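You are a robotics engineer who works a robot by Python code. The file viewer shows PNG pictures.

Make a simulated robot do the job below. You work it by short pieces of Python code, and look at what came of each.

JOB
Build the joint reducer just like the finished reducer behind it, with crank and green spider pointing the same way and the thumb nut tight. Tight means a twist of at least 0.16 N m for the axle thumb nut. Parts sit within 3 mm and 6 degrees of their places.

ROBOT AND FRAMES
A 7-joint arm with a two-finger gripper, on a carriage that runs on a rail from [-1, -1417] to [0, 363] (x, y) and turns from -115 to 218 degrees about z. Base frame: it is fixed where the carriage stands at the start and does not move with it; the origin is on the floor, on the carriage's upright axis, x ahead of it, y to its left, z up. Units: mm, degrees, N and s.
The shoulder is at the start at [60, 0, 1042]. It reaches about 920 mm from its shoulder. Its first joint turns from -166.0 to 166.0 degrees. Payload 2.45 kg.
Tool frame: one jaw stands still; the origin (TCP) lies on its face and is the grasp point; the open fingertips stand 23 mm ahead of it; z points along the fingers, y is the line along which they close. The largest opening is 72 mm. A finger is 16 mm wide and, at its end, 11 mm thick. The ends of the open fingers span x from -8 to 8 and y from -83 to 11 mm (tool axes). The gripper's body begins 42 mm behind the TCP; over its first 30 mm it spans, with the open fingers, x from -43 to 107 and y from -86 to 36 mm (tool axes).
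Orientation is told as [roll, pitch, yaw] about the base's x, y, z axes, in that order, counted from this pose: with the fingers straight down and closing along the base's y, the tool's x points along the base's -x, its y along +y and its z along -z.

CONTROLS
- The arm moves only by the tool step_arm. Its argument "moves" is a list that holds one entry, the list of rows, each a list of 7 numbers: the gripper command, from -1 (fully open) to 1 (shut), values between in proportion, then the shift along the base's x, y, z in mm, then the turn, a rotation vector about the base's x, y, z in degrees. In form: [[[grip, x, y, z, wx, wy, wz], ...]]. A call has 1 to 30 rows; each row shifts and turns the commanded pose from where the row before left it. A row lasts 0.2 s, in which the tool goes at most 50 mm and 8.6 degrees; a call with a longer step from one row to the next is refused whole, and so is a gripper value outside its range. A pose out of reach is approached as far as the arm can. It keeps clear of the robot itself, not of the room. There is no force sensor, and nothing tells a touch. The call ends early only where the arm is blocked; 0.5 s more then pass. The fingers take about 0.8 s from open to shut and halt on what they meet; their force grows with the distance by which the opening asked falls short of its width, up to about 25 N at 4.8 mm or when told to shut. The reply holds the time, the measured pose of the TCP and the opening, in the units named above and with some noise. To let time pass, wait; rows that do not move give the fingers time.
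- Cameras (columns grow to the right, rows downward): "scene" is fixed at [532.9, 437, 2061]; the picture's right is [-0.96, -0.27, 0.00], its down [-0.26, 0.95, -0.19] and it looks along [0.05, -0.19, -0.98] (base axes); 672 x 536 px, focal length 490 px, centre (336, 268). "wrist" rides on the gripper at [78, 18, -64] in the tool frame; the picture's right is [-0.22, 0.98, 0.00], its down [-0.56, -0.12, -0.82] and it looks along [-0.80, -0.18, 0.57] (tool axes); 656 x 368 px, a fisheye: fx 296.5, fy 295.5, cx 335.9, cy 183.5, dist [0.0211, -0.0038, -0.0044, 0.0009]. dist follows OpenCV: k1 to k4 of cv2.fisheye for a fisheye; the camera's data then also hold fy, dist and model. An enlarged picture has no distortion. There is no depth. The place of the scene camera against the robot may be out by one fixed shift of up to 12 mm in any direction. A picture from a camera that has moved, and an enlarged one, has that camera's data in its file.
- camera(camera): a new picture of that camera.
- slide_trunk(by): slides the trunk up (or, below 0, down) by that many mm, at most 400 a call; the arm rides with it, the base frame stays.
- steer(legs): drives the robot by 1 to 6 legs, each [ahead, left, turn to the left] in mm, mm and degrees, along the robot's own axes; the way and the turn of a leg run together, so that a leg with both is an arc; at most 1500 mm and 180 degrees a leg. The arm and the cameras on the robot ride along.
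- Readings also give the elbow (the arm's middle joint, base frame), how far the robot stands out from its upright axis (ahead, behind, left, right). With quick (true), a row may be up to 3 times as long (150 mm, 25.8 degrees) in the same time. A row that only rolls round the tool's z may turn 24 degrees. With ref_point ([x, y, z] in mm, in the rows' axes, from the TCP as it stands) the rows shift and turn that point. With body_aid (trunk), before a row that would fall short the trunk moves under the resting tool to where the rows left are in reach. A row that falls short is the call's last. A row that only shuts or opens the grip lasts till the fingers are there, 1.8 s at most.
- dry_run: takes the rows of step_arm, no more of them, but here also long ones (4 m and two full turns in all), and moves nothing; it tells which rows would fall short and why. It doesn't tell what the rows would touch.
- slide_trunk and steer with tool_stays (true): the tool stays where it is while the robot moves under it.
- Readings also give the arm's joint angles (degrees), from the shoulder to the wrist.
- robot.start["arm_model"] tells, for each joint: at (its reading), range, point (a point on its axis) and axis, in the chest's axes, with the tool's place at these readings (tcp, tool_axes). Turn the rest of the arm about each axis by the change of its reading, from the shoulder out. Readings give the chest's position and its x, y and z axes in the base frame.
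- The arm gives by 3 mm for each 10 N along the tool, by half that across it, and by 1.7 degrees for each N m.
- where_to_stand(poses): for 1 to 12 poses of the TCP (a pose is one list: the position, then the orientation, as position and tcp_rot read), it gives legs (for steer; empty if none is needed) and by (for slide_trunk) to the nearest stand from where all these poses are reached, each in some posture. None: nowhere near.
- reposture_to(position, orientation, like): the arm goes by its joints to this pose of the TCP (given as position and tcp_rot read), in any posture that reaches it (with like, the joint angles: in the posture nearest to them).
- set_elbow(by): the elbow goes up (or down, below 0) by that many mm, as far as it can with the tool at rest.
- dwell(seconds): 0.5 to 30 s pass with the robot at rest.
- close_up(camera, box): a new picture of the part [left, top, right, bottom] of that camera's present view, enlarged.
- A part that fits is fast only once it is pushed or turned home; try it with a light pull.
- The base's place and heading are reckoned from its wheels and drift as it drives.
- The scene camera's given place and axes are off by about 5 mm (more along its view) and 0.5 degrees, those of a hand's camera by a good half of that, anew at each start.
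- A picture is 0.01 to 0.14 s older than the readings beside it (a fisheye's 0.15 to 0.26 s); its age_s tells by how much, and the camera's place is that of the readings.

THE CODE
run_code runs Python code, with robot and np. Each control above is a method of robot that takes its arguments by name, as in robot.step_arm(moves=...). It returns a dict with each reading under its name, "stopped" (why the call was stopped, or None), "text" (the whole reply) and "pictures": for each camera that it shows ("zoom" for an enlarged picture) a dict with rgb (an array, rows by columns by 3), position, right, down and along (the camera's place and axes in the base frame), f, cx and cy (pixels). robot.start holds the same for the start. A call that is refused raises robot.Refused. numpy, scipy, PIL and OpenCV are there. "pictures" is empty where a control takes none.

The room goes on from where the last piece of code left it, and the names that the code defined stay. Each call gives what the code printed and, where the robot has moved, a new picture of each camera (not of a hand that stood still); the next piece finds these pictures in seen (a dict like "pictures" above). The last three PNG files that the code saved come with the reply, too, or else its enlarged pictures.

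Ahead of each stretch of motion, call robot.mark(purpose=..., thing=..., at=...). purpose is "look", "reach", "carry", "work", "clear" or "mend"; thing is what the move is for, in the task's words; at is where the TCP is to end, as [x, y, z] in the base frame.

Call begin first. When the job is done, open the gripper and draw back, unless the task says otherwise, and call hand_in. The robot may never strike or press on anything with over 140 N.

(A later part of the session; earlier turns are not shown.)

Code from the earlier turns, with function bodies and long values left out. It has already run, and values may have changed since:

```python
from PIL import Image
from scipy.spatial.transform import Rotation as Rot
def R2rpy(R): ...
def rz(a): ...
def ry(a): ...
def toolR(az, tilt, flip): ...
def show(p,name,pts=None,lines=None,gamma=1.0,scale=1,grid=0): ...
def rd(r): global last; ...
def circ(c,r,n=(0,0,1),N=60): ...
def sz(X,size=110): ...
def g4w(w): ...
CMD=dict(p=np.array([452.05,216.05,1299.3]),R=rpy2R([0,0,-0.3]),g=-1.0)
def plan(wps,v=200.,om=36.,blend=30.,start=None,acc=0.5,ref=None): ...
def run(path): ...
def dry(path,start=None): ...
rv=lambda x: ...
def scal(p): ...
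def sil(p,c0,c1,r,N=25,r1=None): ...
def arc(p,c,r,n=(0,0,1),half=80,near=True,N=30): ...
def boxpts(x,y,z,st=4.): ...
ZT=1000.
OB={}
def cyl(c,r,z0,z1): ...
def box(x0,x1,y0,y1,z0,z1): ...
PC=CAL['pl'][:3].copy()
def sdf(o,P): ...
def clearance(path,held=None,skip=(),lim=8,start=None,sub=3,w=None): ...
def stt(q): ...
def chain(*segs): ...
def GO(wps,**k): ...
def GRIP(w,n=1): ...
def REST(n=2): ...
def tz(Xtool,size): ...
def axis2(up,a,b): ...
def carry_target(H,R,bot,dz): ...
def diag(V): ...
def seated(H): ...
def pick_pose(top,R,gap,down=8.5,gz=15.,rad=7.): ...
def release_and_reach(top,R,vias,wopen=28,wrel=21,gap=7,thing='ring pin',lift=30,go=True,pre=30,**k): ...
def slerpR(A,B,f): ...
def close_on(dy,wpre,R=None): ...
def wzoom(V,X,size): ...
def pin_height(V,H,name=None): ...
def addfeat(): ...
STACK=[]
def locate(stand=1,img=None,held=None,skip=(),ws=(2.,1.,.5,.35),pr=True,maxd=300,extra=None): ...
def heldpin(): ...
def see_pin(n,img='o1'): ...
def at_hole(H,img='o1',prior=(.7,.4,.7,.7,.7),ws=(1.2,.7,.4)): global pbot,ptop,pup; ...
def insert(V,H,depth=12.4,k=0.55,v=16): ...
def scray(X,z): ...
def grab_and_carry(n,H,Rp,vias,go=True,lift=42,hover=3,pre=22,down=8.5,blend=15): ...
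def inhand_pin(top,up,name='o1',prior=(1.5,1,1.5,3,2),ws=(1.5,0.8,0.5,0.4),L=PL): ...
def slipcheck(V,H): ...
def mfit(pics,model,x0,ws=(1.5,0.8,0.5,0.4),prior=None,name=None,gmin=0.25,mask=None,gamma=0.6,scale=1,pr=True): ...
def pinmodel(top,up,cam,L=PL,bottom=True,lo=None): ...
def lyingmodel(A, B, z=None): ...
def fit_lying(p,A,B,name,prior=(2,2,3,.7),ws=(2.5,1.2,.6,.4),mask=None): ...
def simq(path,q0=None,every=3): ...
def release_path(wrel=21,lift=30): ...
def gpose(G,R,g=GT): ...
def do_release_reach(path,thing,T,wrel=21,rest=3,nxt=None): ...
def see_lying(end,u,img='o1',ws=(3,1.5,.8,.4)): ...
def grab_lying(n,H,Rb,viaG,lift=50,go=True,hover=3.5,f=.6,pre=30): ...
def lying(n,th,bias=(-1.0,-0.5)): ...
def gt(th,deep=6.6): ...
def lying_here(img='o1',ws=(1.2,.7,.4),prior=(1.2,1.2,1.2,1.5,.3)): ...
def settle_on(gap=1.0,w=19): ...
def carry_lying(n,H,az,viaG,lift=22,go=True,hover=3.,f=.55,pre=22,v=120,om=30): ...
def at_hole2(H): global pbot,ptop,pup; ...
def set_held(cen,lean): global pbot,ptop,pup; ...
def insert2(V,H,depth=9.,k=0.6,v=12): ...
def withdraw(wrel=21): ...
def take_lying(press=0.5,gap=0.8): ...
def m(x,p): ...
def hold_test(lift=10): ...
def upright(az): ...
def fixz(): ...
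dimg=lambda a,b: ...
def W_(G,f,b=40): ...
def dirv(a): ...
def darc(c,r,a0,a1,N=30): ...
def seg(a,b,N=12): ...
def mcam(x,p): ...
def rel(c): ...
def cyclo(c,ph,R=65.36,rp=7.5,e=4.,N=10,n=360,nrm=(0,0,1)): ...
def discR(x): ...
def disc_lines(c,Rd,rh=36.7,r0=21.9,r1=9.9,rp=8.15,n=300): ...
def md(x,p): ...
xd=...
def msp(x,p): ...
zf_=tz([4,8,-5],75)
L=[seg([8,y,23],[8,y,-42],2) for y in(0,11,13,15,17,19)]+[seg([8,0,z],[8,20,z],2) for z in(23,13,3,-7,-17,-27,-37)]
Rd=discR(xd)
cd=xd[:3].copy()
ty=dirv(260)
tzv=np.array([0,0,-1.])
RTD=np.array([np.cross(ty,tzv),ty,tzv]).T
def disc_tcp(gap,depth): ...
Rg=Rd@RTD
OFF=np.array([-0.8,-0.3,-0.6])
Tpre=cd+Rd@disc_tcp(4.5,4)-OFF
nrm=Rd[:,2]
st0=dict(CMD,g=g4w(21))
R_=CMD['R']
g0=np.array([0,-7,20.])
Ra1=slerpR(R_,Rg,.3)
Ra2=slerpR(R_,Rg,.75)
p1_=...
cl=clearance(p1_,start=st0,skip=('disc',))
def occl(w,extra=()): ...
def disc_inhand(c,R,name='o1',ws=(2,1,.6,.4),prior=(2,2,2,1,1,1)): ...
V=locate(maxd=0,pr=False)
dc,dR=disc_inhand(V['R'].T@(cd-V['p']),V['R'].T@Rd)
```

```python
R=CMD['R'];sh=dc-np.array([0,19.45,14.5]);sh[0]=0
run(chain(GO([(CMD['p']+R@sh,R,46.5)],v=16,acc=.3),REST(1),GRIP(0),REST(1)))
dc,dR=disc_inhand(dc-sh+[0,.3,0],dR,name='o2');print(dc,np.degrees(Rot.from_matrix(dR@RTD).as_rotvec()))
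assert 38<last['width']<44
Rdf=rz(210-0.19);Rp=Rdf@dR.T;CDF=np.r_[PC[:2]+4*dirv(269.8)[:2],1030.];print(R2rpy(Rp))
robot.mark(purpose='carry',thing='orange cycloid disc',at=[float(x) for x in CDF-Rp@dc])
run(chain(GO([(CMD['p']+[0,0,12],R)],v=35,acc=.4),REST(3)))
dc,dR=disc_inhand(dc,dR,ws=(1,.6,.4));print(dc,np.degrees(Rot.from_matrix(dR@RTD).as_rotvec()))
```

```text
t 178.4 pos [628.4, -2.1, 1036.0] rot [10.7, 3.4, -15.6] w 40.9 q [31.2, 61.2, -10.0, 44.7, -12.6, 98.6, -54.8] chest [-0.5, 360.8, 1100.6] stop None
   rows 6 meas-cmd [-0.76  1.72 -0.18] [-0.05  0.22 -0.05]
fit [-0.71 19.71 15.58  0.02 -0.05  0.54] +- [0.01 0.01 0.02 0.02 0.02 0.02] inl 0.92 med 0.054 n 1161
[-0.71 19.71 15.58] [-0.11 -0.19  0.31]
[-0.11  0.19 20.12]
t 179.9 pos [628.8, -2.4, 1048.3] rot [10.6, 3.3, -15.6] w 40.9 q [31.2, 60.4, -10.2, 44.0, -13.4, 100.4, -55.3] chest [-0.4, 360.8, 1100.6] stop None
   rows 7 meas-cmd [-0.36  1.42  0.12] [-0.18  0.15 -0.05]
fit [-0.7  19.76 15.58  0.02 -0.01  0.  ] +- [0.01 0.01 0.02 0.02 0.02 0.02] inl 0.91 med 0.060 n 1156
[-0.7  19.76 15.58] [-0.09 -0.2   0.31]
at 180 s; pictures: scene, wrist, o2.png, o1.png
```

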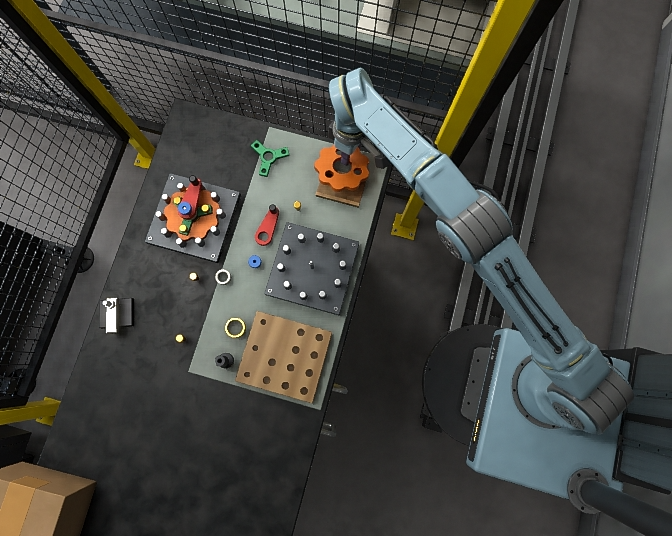

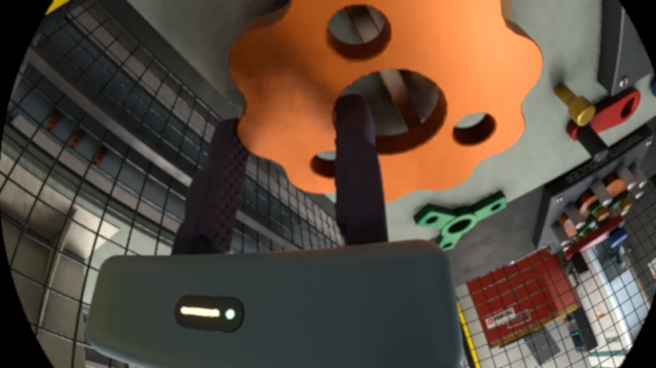

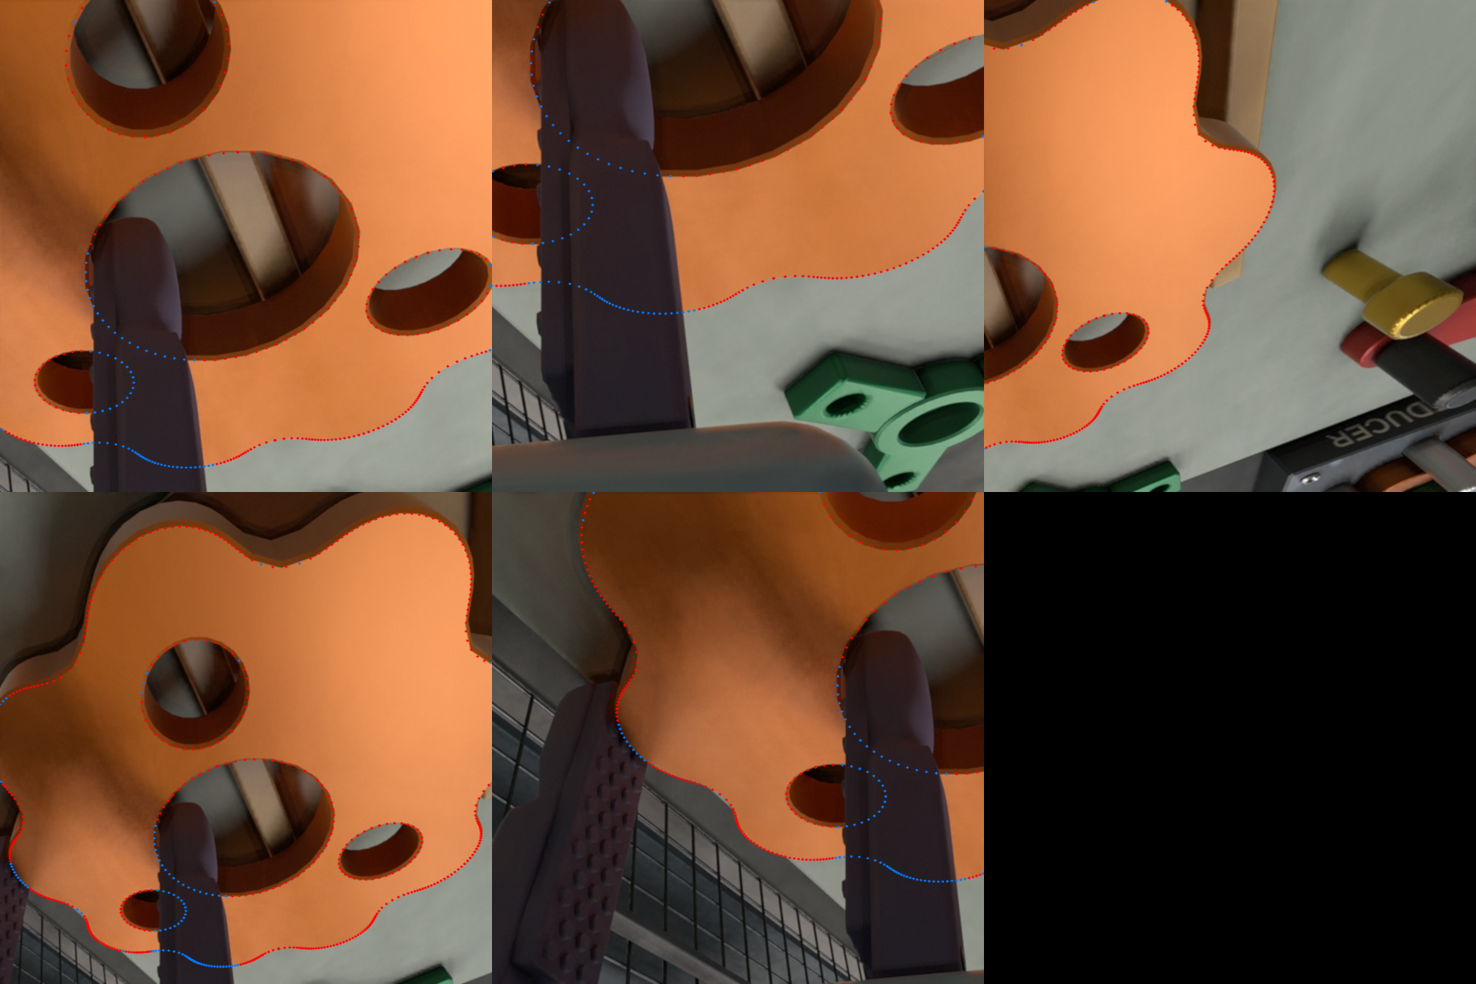

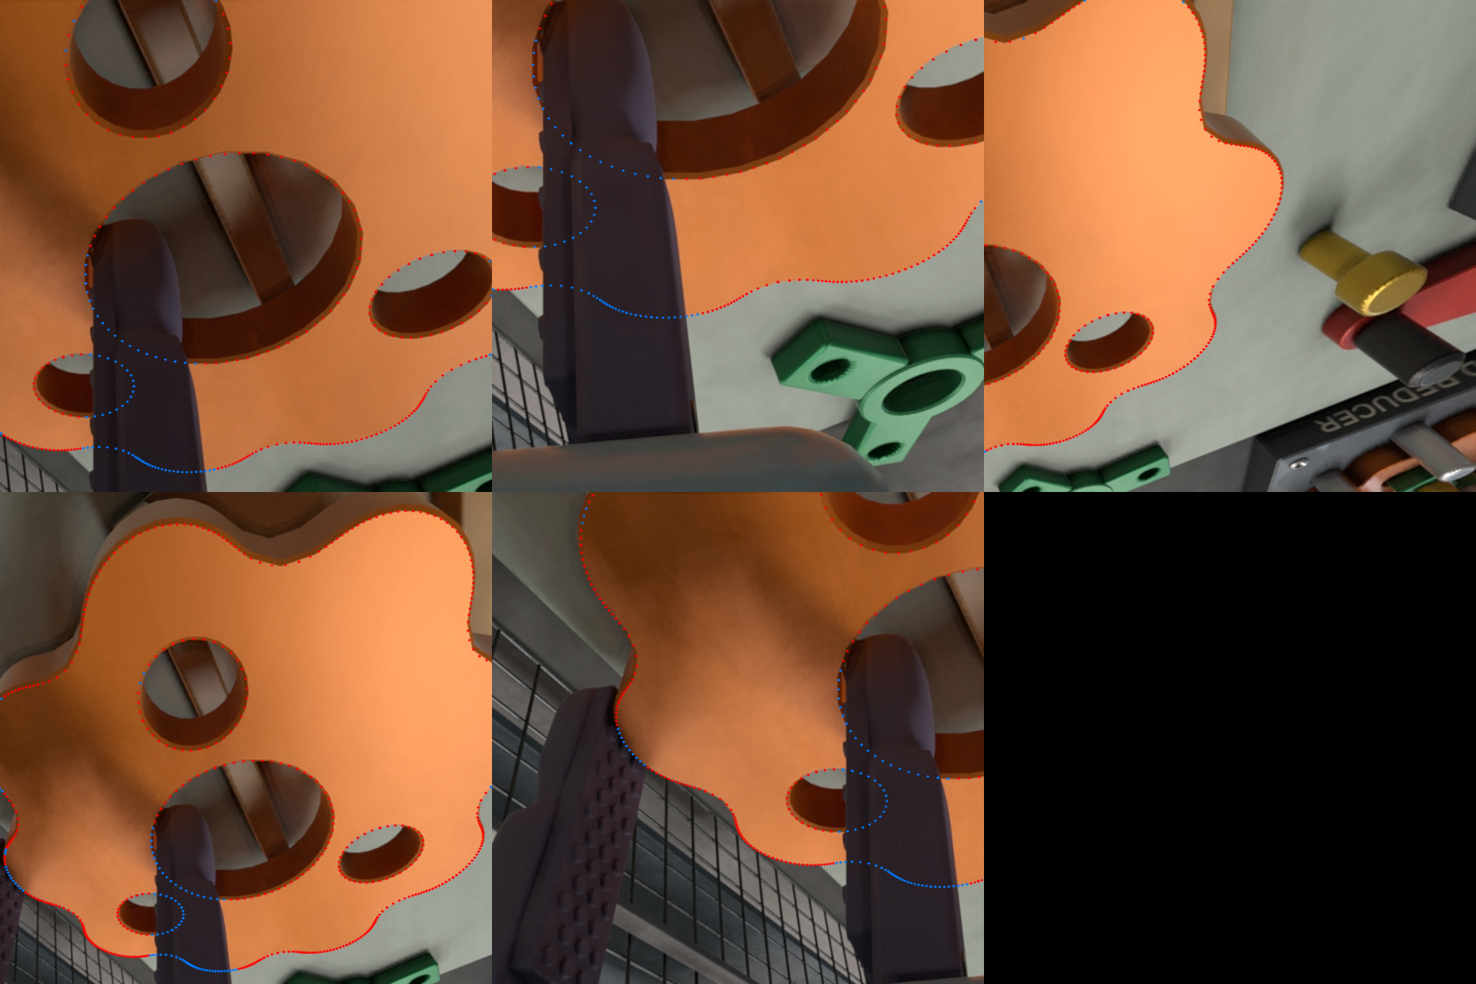

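```python
OB.pop('disc');OB['stand']=box(585,688,10,95,ZT,1013)
def discpts(c,R):
    P=[l for l in disc_lines([0,0,0],np.eye(3),36.7,21.35,9.4,7.6,n=150)]+[circ([0,0,0],r_,N=60) for r_ in(26,31,36,41,46,51)]
    P=np.vstack(P);return c+np.vstack([P,P-[0,0,6],P-[0,0,12]])@R.T
OFF=np.array([-0.7,0.1,-0.6])
Rp=Rdf@dR.T;Tf=CDF-Rp@dc-OFF;R=CMD['R']
def W_(C,f,b=40):
    Q=slerpR(R,Rp,f);return (np.array(C,float)-Q@dc,Q,None,b)
b=plan([W_([633,22,1085],.15,35),W_([635,130,1104],.75,40),W_(CDF+[0,0,74],1,12),(Tf+[0,0,31],Rp)],v=70,acc=.8,om=20,ref=dc);b+=REST(3)(stt(b[-1]))
cl=clearance(b,held=discpts(dc,dR),w=41);dry(b)
assert all(q[0]>2.4 for k,q in cl.items())
run(b[:len(b)//1]) if len(b)<=30 else print('too long',len(b))
```

```text
clear(30 rows): {'held-inh270': (3.6, 26), 'held-inh342': (3.6, 26), 'held-inh18': (3.6, 26), 'held-inh54': (3.6, 26), 'held-inh306': (3.6, 29), 'held-inh126': (3.7, 26), 'held-inh90': (3.7, 29), 'held-inh234': (3.8, 26), 'held-inh162': (3.8, 26), 'held-inh198': (3.9, 29), 'ffix-axle': (6.2, 23)}
dry: every row is in reach
t 186.0 pos [642.7, 229.5, 1076.8] rot [0.1, 0.4, 20.2] w 40.9 q [9.5, 41.3, -4.7, 77.6, -16.9, 72.6, -55.3] chest [-0.3, 360.9, 1100.6] stop None
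   rows 30 meas-cmd [-0.24  0.5  -0.42] [0.11 0.25 0.07]
at 186 s; pictures: scene, wrist
```

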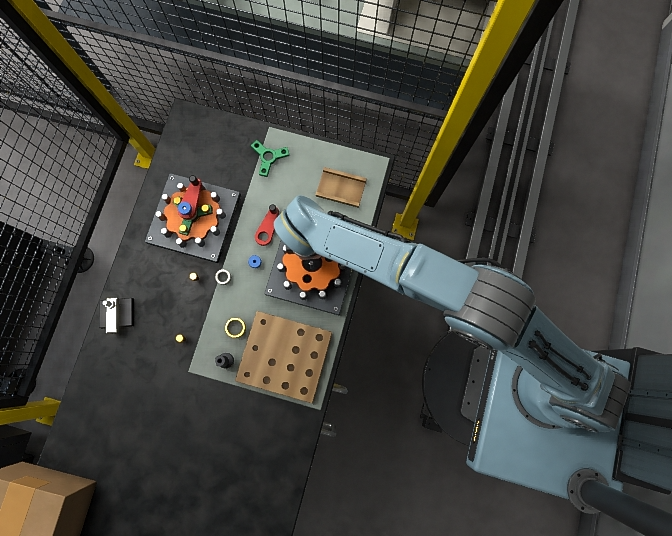

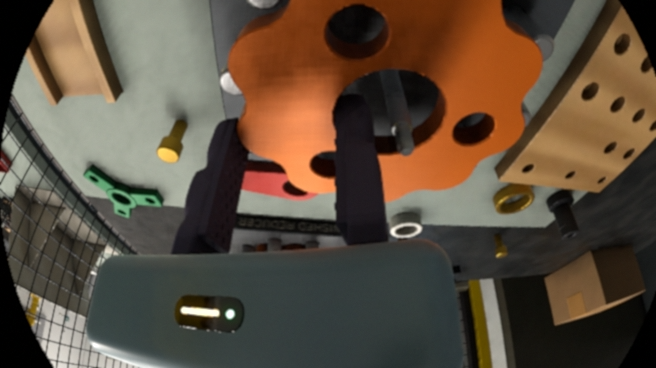

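```python
dc,dR=disc_inhand(dc,dR,ws=(1,.6,.4),name='o1');print(dc,np.degrees(Rot.from_matrix(dR@RTD).as_rotvec()))
AXF={'axtop':(np.r_[PC[:2],1070.],30,(lambda p:[circ([PC[0],PC[1],1075.7],2.03,N=30)]+sil(p,[PC[0],PC[1],1052],[PC[0],PC[1],1064],4.,N=14)),('axle',))}
def disc_world(V):
    c=V['p']+V['R']@dc;Rw=V['R']@dR;e=np.degrees(Rot.from_matrix(Rw@Rdf.T).as_rotvec());print('disc - target',c-CDF,'rot',e);return c,e
V=locate(img='o2',held=[('c',dc[:2],60,dc[2],dc[2]+12)],extra=AXF,skip=('axle',))
c,e=disc_world(V)
zd2=scal(sz(c,170))
def msk(p,X): return (X[:,1]<c[1]+8)|(np.hypot(*(X[:,:2]-c[:2]).T)<25)
xx=mfit(zd2,lambda x,p:disc_lines([x[0],x[1],c[2]],rz(x[2]),36.71,21.84,9.89,8.06),[c[0],c[1],209.8+e[2]],ws=(1,.6,.4),name='o3',mask=msk)
print('scene: disc - target',xx[:2]-CDF[:2],xx[2]-209.81)
```

```text
fit [-0.65 19.74 15.46 -0.02  0.17  0.03] +- [0.02 0.02 0.03 0.03 0.03 0.02] inl 0.85 med 0.071 n 1133
[-0.65 19.74 15.46] [-0.11 -0.03  0.34]
fit [ 0.1   0.31 -0.88] +- [0.03 0.04 0.05] inl 0.89 med 0.067 n 115
    ['h126', 'h270', 'q0', 'q1', 'axtop'] true-cmd [-0.94  0.23 -2.52] read-true [-0.14 -0.19  0.74]
disc - target [-0.38  0.12 29.28] rot [0.1  0.48 0.02]
fit [635.81 247.77 209.74] +- [0.03 0.02 0.04] inl 0.74 med 0.060 n 173
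scene: disc - target [-0.25 -0.09] -0.06747283655519709
at 186 s; pictures: o1.png, o2.png, o3.png
```

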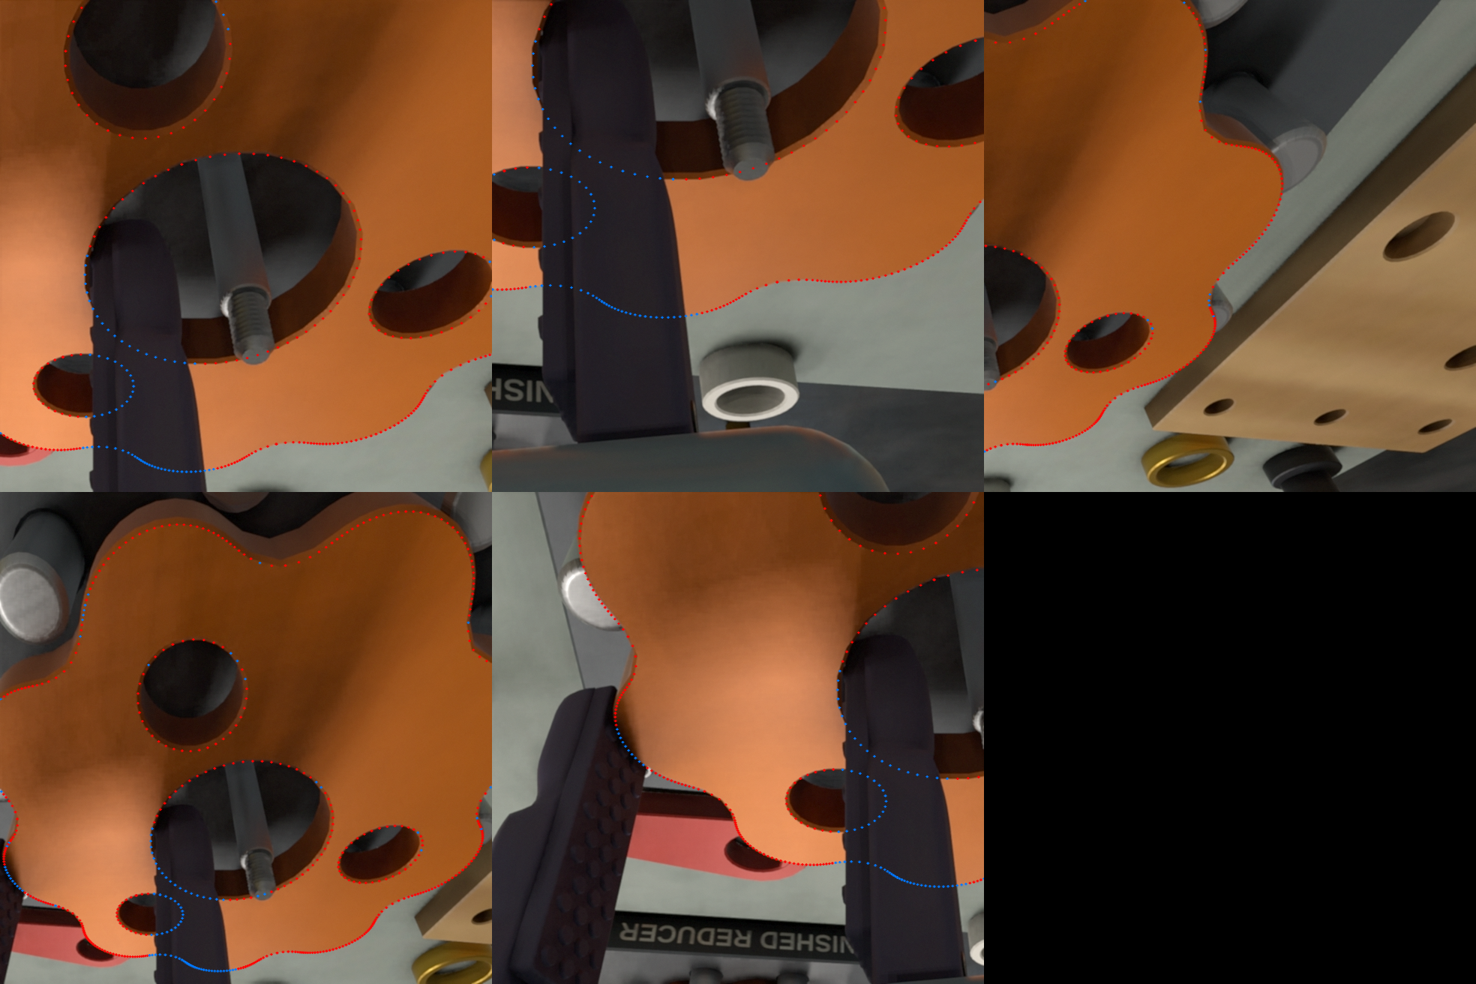

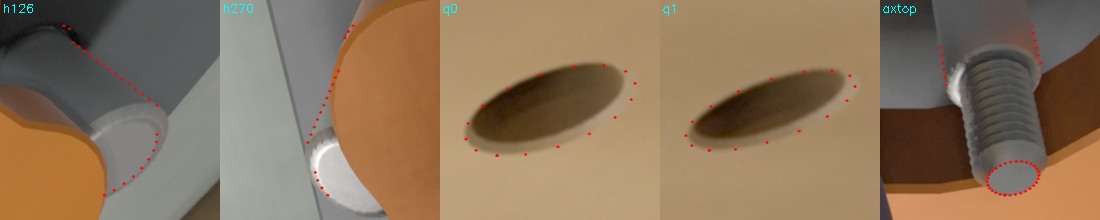

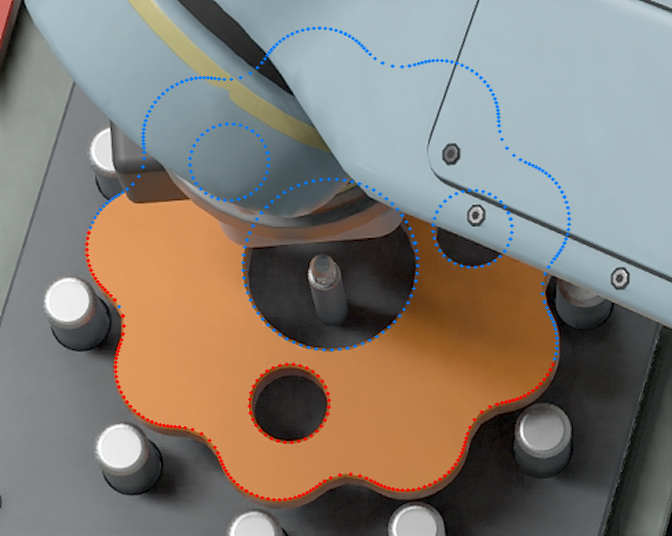

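```python
Rn=ry(-0.3)@CMD['R'];pn_=CMD['p']+CMD['R']@dc-Rn@dc+[0.2,0,0]
run(chain(GO([(pn_+[0,0,-9],Rn)],v=12,acc=.4),REST(2)))
dc2,dR2=disc_inhand(dc,dR,ws=(1,.6,.4),name='o1');print(dc2-dc,np.degrees(Rot.from_matrix(dR2@dR.T).as_rotvec()))
V=locate(img='o2',held=[('c',dc[:2],60,dc[2],dc[2]+12)],extra=AXF,skip=('axle',))
c,e=disc_world(V)
```

```text
t 187.7 pos [642.9, 230.2, 1068.2] rot [0.0, 0.0, 20.2] w 40.9 q [9.7, 41.5, -4.5, 78.6, -16.0, 70.5, -54.7] chest [-0.3, 360.9, 1100.6] stop None
   rows 8 meas-cmd [-0.16  1.2  -0.05] [0.16 0.14 0.08]
fit [-0.71 19.76 15.58  0.02 -0.08 -0.01] +- [0.01 0.01 0.02 0.03 0.02 0.02] inl 0.85 med 0.077 n 1127
[-0.06  0.02  0.12] [ 0.02 -0.08 -0.01]
fit [-0.52 -0.45 -0.15] +- [0.04 0.03 0.04] inl 0.81 med 0.068 n 141
    ['h126', 'h270', 'q0', 'q1', 'axtop'] true-cmd [-1.03 -0.17 -1.04] read-true [1.   0.93 0.77]
disc - target [-0.25 -0.28 21.74] rot [0.1  0.03 0.08]
at 188 s; pictures: scene, wrist, o1.png, o2.png
```

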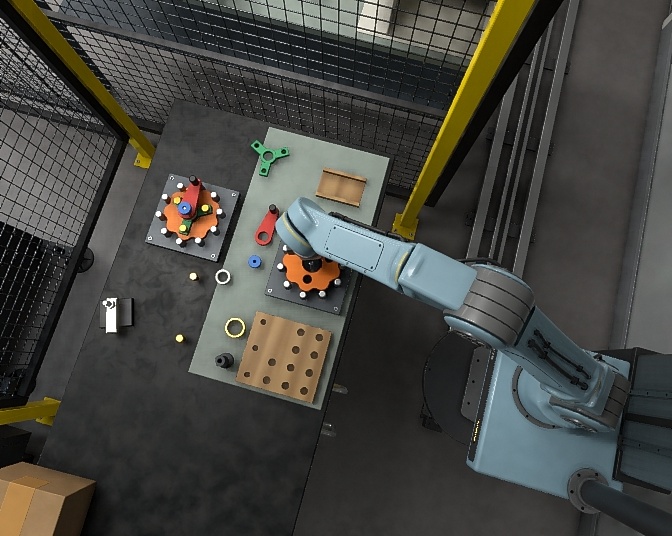

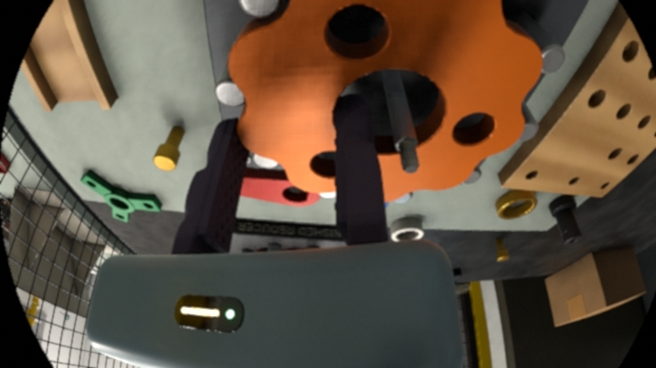

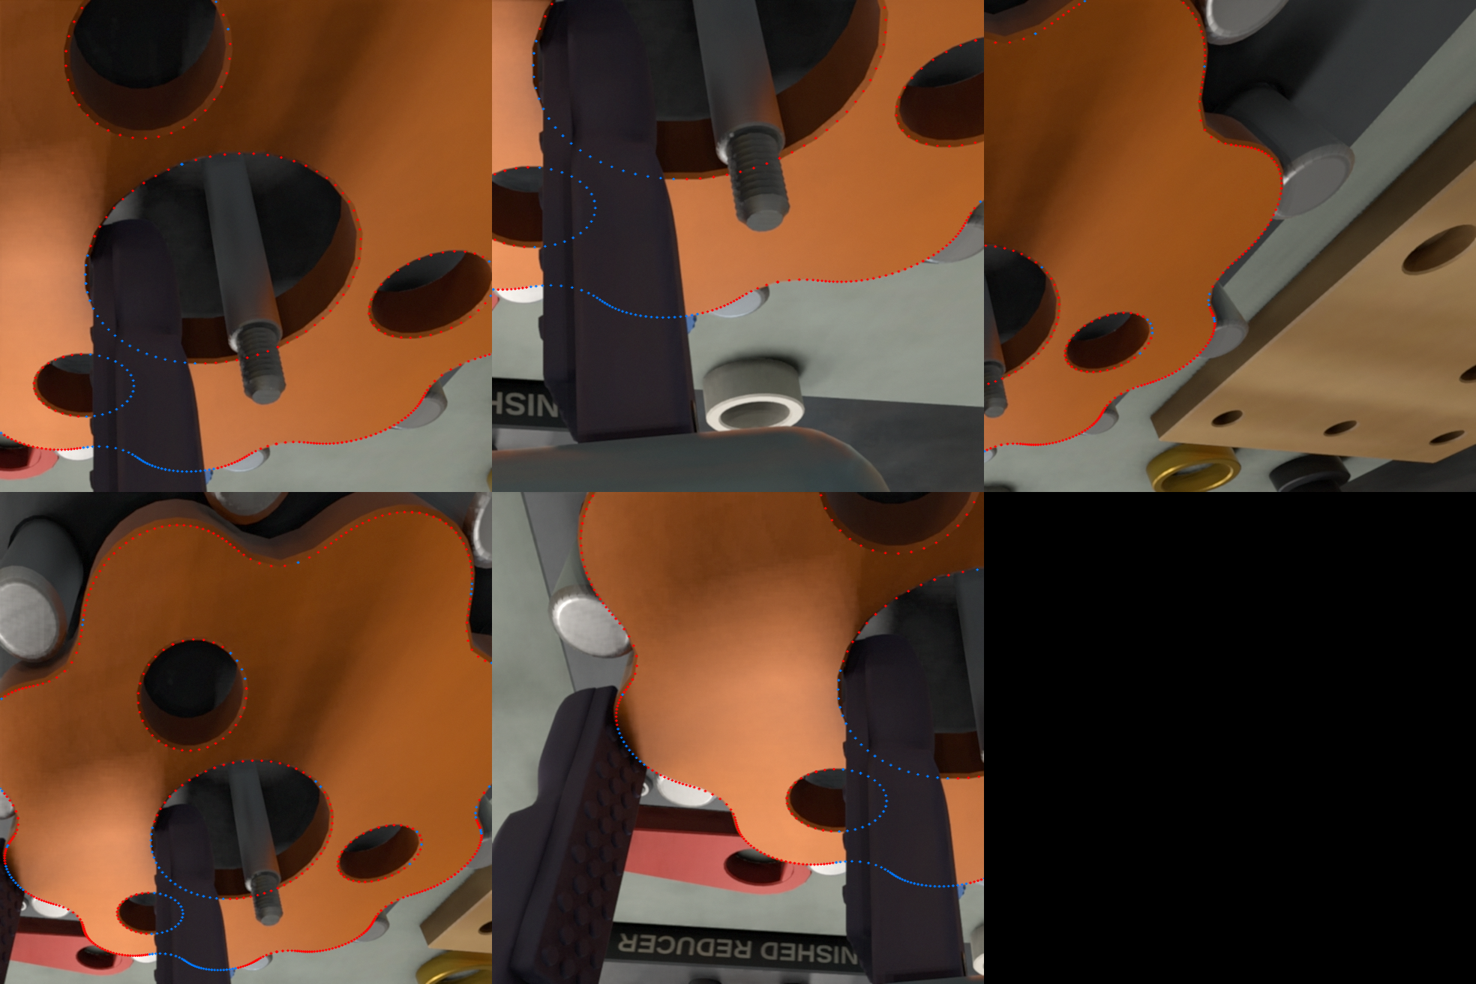

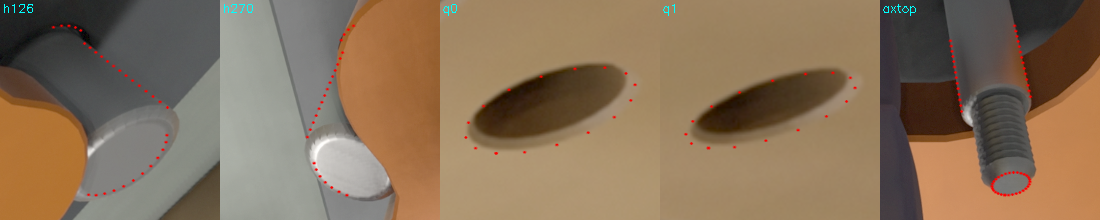

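```python
run(chain(GO([(CMD['p']+[0.15,0.15,-22.2],CMD['R'])],v=22,acc=.5),REST(2)))
dc2,dR2=disc_inhand(dc,dR,ws=(1,.6,.4),name='o1');print(dc2-dc,np.degrees(Rot.from_matrix(dR2@dR.T).as_rotvec()))
V=locate(img='o2',held=[('c',dc[:2],60,dc[2],dc[2]+12)],extra=AXF,skip=('axle',))
c,e=disc_world(V)
```

```text
t 189.8 pos [643.6, 228.9, 1046.8] rot [0.1, 0.1, 20.2] w 40.9 q [9.8, 43.0, -4.3, 79.8, -15.0, 67.4, -53.7] chest [-0.5, 360.9, 1100.6] stop None
   rows 10 meas-cmd [ 0.39 -0.25  0.75] [0.22 0.27 0.08]
fit [-0.74 19.78 15.58 -0.08 -0.19 -0.04] +- [0.01 0.01 0.02 0.02 0.02 0.02] inl 0.88 med 0.054 n 1124
[-0.09  0.04  0.12] [-0.08 -0.19 -0.04]
fit [-0.48 -0.21 -0.38] +- [0.02 0.02 0.04] inl 0.89 med 0.056 n 247
    ['h54', 'h90', 'h126', 'h234', 'h270', 'h306', 'q0', 'q1', 'axtop'] true-cmd [-1.01 -0.34 -1.06] read-true [0.96 0.28 1.21]
disc - target [-0.1  -0.29 -0.45] rot [0.17 0.11 0.08]
at 190 s; pictures: scene, wrist, o1.png, o2.png
```

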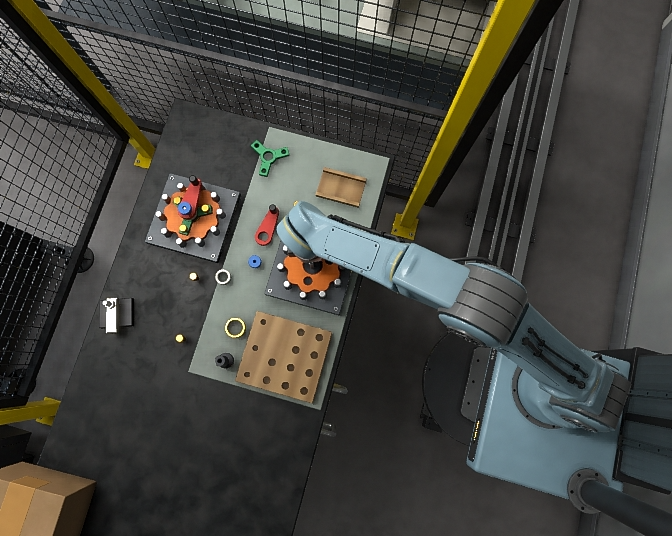

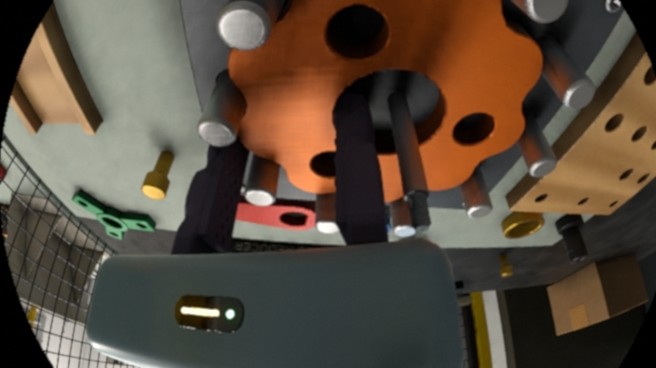

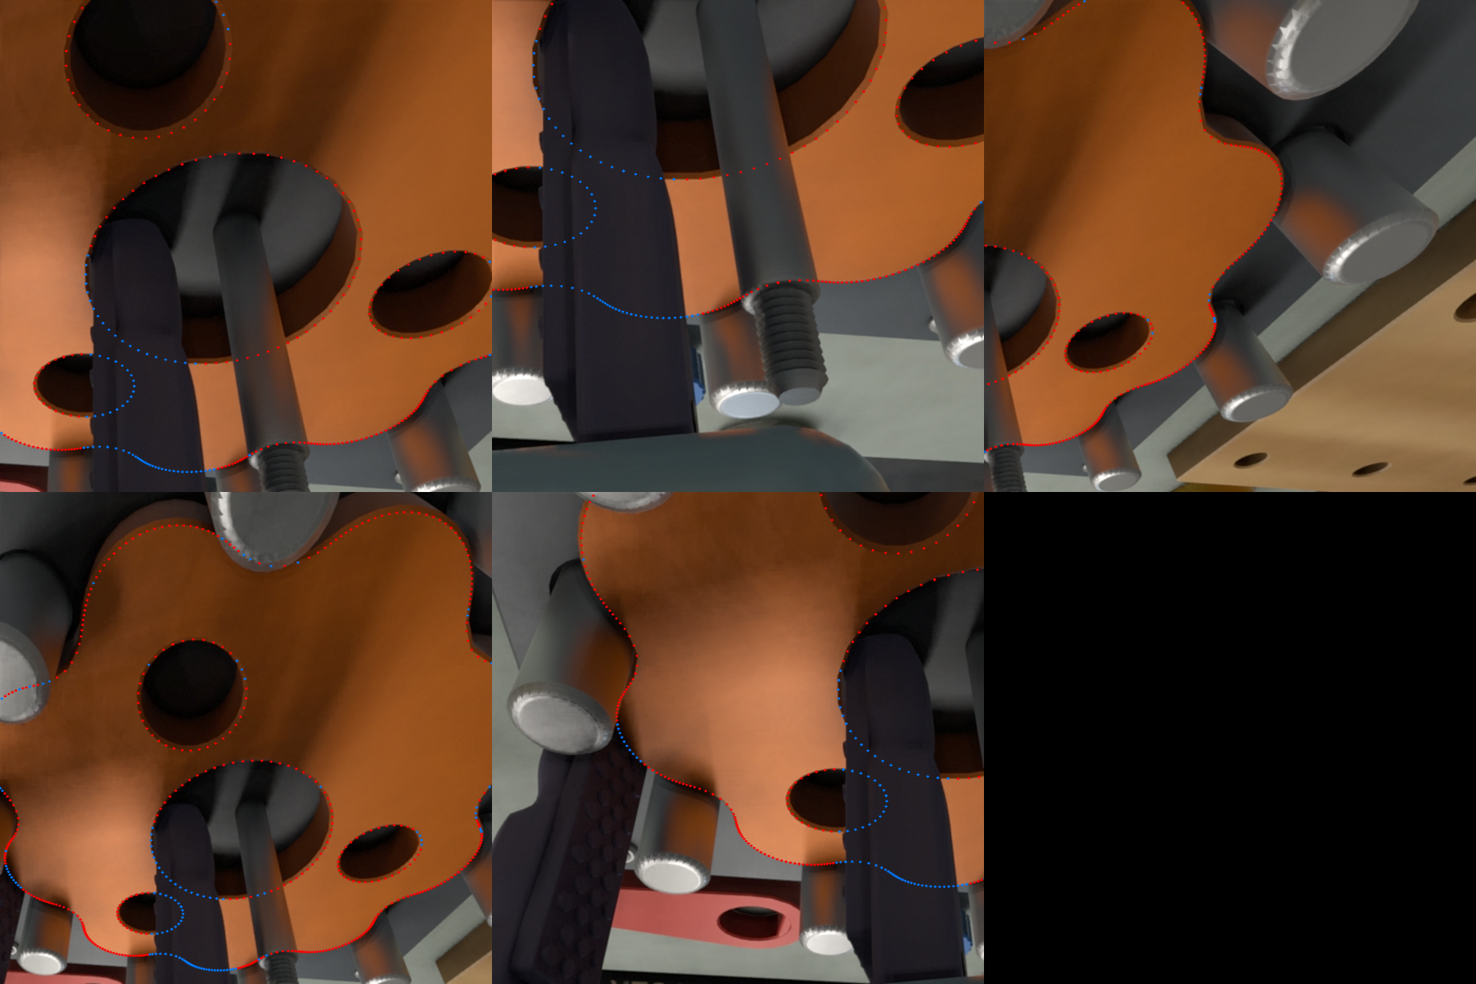

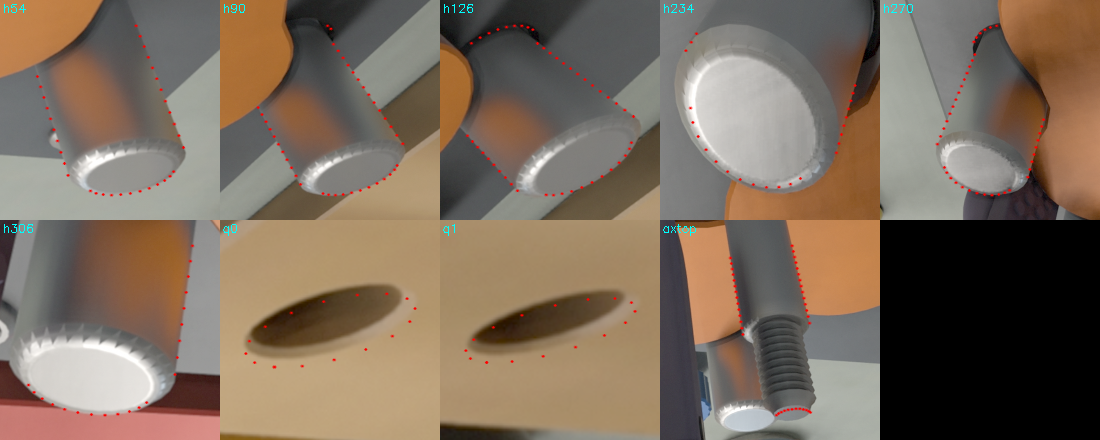

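```python
OB['disc']=cyl(CDF,54,1018,1029.6);STACK.append('disc');DT=1029.6
OB['ring']=cyl([758.6,418.4],21,ZT,1011.5)
RR=toolR(15,0,0);RC=np.array([758.3,418.4,1011.5])
Tpre=RC-RR@np.array([0,-21-5,23-3.5])-OFF
c=CMD['p'];R_=CMD['R'];side=R_@np.array([0,1.8,0]);st0=dict(CMD,g=g4w(48))
p1_=plan([(c+side+[0,0,3],R_,48,2),(c+side+[0,0,68],R_,48,12),([720,370,1100],RR,52,50),(Tpre+[0,0,30],RR,52,18),(Tpre,RR,52)],start=st0,v=170,acc=.7)
cl=clearance(p1_,start=st0,skip=('disc',));dry(p1_)
assert all(q[0]>2.4 for k,q in cl.items())
do_release_reach(p1_,'orange cycloid disc',Tpre,wrel=48,nxt='brass bearing ring')
def ring_fit(c,up,ro,ri,h,name='o1',ws=(2,1,.6,.4),prior=(2,2,2,.3,.3,.02,.02,1),ch=.55,size=None,extra=(),pr=True):
    # c: centre of the top face (tool frame); ro, ri: radii of the walls; h: height
    z=tz(c-up*h/3,size or ro*2.9)
    def m(x,p):
        n=axis2(up,x[3],x[4]);C=x[:3]
        return [circ(C,x[5]-ch,n,N=80),circ(C,x[6]+ch,n,N=80),arc(p,C-n*ch,x[5],n,half=70,N=30),arc(p,C-n*(x[7]-ch),x[5],n,half=78,N=40)]+sil(p,C-n*1,C-n*(x[7]-1),x[5],N=8)
    x=mfit(z,m,np.r_[c,0,0,ro,ri,h],ws=ws,prior=prior,name=name,mask=occl(last['width'],extra),gamma=.6,pr=pr);return x[:3],axis2(up,x[3],x[4]),x[5:]
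V=locate(maxd=0,pr=False)
rc,ru,rdim=ring_fit(V['R'].T@(RC-V['p']),V['R'].T@[0,0,1],20.95,16.43,11.5)
print('world',V['p']+V['R']@rc)
```

```text
clear(14 rows): {'ffix-axle': (3.5, 3), 'ffix-ring': (4.8, 12), 'ffix-plate': (4.9, 0), 'fmov-plate': (5.1, 0), 'fmov-ring': (5.2, 12), 'fmov-inh306': (5.9, 1), 'ffix-mat': (7.1, 13), 'fmov-mat': (7.1, 13)}
dry: every row is in reach
t 190.4 pos [641.8, 230.6, 1045.2] rot [-0.4, 0.1, 20.2] w 47.4 q [9.5, 42.9, -4.5, 80.1, -15.1, 66.8, -53.3] chest [-0.5, 360.9, 1100.6] stop None
   rows 1 meas-cmd [-1.41  1.45 -0.85] [-0.25  0.1   0.08]
t 193.9 pos [752.1, 442.6, 1030.3] rot [0.2, 0.0, 15.1] w 51.4 q [-8.9, 61.6, -5.2, 43.6, -21.5, 89.5, -36.7] chest [-0.4, 360.9, 1100.6] stop None
   rows 17 meas-cmd [-0.17 -0.81 -1.3 ] [0.19 0.05 0.1 ]
fit [  1.1  -26.05  17.37  -0.04   0.13  20.95  16.43  12.  ] +- [0.09 0.05 0.1  0.11 0.11 0.01 0.01 0.08] inl 0.98 med 0.029 n 248
world [ 757.73  417.91 1012.71]
at 194 s; pictures: scene, wrist, o1.png
```

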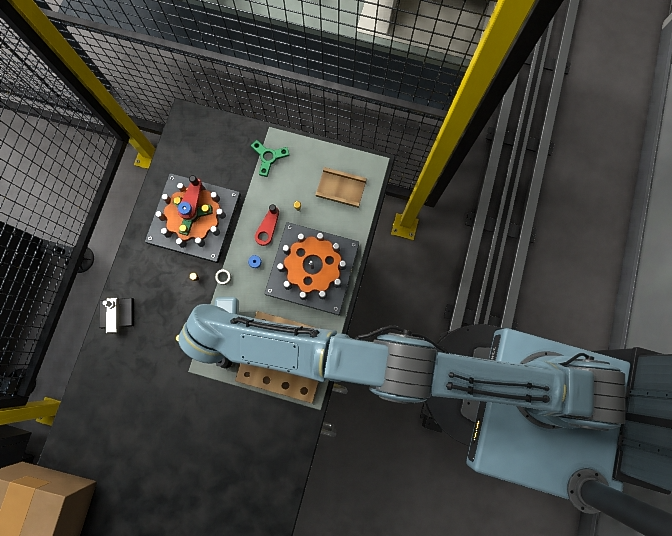

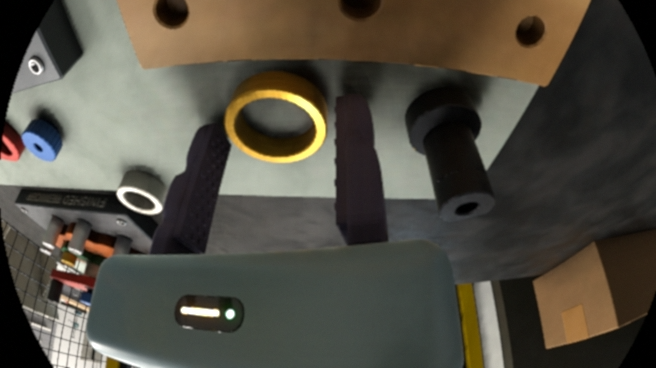

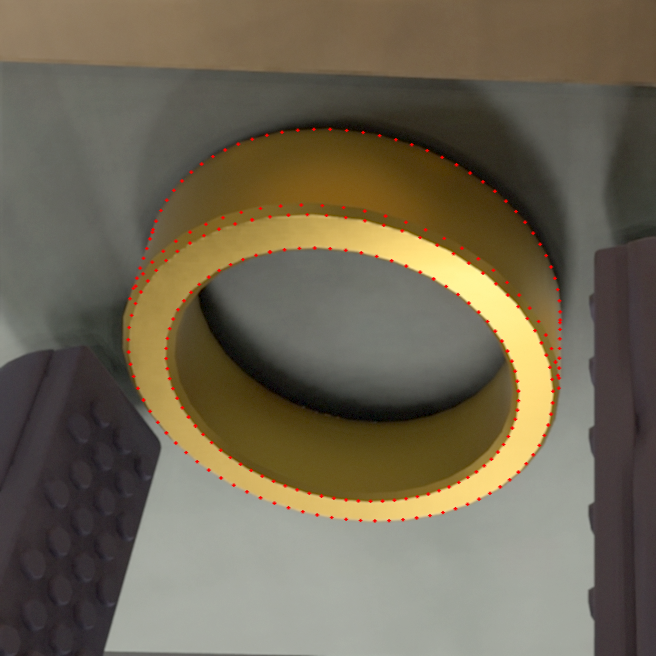

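```python
zc3=wzoom(V,[760.6,490.7,1024],66)
def cam_lines(p,c,n,f,rs=11.,fl=8.5,rb=4.3,e=4.,rl=16.,H=47.,hl=12.,ch=.5,parts='tsl'):
    # c: centre of top face, n: up, f: normal of the flat
    s=np.cross(n,f);ra=rs-ch;fa=fl-ch;h=np.arccos(fa/ra);w=np.sqrt(ra*ra-fa*fa);t=np.linspace(h+.12,2*np.pi-h-.12,50);o=[]
    if 't' in parts:o+=[c+ra*(np.outer(np.cos(t),f)+np.outer(np.sin(t),s)),seg(c+f*fa-s*w*.85,c+f*fa+s*w*.85,24),circ(c,rb+ch,n,N=30)]
    if 's' in parts:o+=sil(p,c-n*11,c-n*(H-hl-6),rs,N=16)
    if 'l' in parts:
        lc=c-n*(H-hl)-f*e;o+=[arc(p,lc,rl-ch,n,half=100,N=44),arc(p,lc-n*(hl-ch),rl,n,half=80,N=40)]+sil(p,lc-n*1,lc-n*(hl-1),rl,N=7)
    return o
UP=np.array([0,0,1.])
xc=mfit(zc3,lambda x,p:cam_lines(p,x[:3],UP,dirv(x[3]),11.,x[4],x[5],x[6],x[7],x[8],x[9]),[760.2,490.4,1047.3,24.5,8.5,4.4,4,16,47,12],prior=[2,2,2,3,.5,.3,.3,.3,1.5,1],ws=(2,1,.5,.3),name='o2',gamma=.45)
zd2=scal(sz(CDF,150))
xx=mfit(zd2,lambda x,p:disc_lines([x[0],x[1],DT],rz(x[2]),36.71,21.84,9.89,8.06),[CDF[0],CDF[1],209.8],ws=(1,.6,.4),name='o3')
print('disc - target',xx[:2]-CDF[:2],xx[2]-209.81);DH=np.array([xx[0],xx[1],DT]);DA=xx[2]
R=CMD['R'];sh=np.array([0,rc[1]+20.95+.4,0])
run(chain(GO([(CMD['p']+R@sh,R,46)],v=18,acc=.3),REST(1),GRIP(0),REST(1)));assert 39<last['width']<43
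RP=(2,2,2,1,1,.001,.001,.001)
rc,ru,_=ring_fit(rc-sh+[0,.5,0],ru,20.95,16.43,12,prior=RP,name=None)
OB.pop('ring');robot.mark(purpose='carry',thing='brass bearing ring',at=[float(x) for x in DH+[0,0,7]-R@rc])
run(chain(GO([(CMD['p']+[0,0,12],R)],v=35,acc=.4),REST(3)))
rc,ru,_=ring_fit(rc,ru,20.95,16.43,12,prior=RP,ws=(1,.6,.4))
```

```text
fit [ 760.11  490.49 1046.76   26.23    8.      4.56    4.     16.01   47.1    12.75] +- [0.17 0.11 0.11 0.56 0.1  0.05 0.21 0.06 0.26 0.12] inl 0.94 med 0.031 n 227
fit [636.05 247.23 209.72] +- [0.02 0.02 0.03] inl 0.74 med 0.109 n 457
disc - target [-0.01 -0.62] -0.09489490414898683
t 195.6 pos [753.7, 440.2, 1030.6] rot [0.2, 0.0, 15.1] w 40.7 q [-8.5, 61.8, -5.2, 43.2, -21.6, 89.8, -37.1] chest [-0.5, 360.9, 1100.6] stop None
   rows 6 meas-cmd [ 0.21  1.32 -1.  ] [0.19 0.05 0.1 ]
fit [  1.14 -21.1   17.55   0.07   0.09  20.95  16.43  12.  ] +- [0.07 0.05 0.1  0.12 0.15 0.   0.   0.  ] inl 0.96 med 0.027 n 206
t 197.1 pos [753.6, 440.6, 1043.1] rot [0.2, 0.0, 15.1] w 40.7 q [-8.6, 61.3, -5.4, 42.1, -22.3, 91.9, -37.9] chest [-0.4, 360.9, 1100.6] stop None
   rows 7 meas-cmd [ 0.11  1.72 -0.5 ] [0.19 0.05 0.1 ]
fit [  1.07 -21.13  17.62   0.05   0.02  20.95  16.43  12.  ] +- [0.08 0.05 0.1  0.12 0.15 0.   0.   0.  ] inl 0.95 med 0.027 n 204
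at 197 s; pictures: scene, wrist, o2.png, o3.png, o1.png
```

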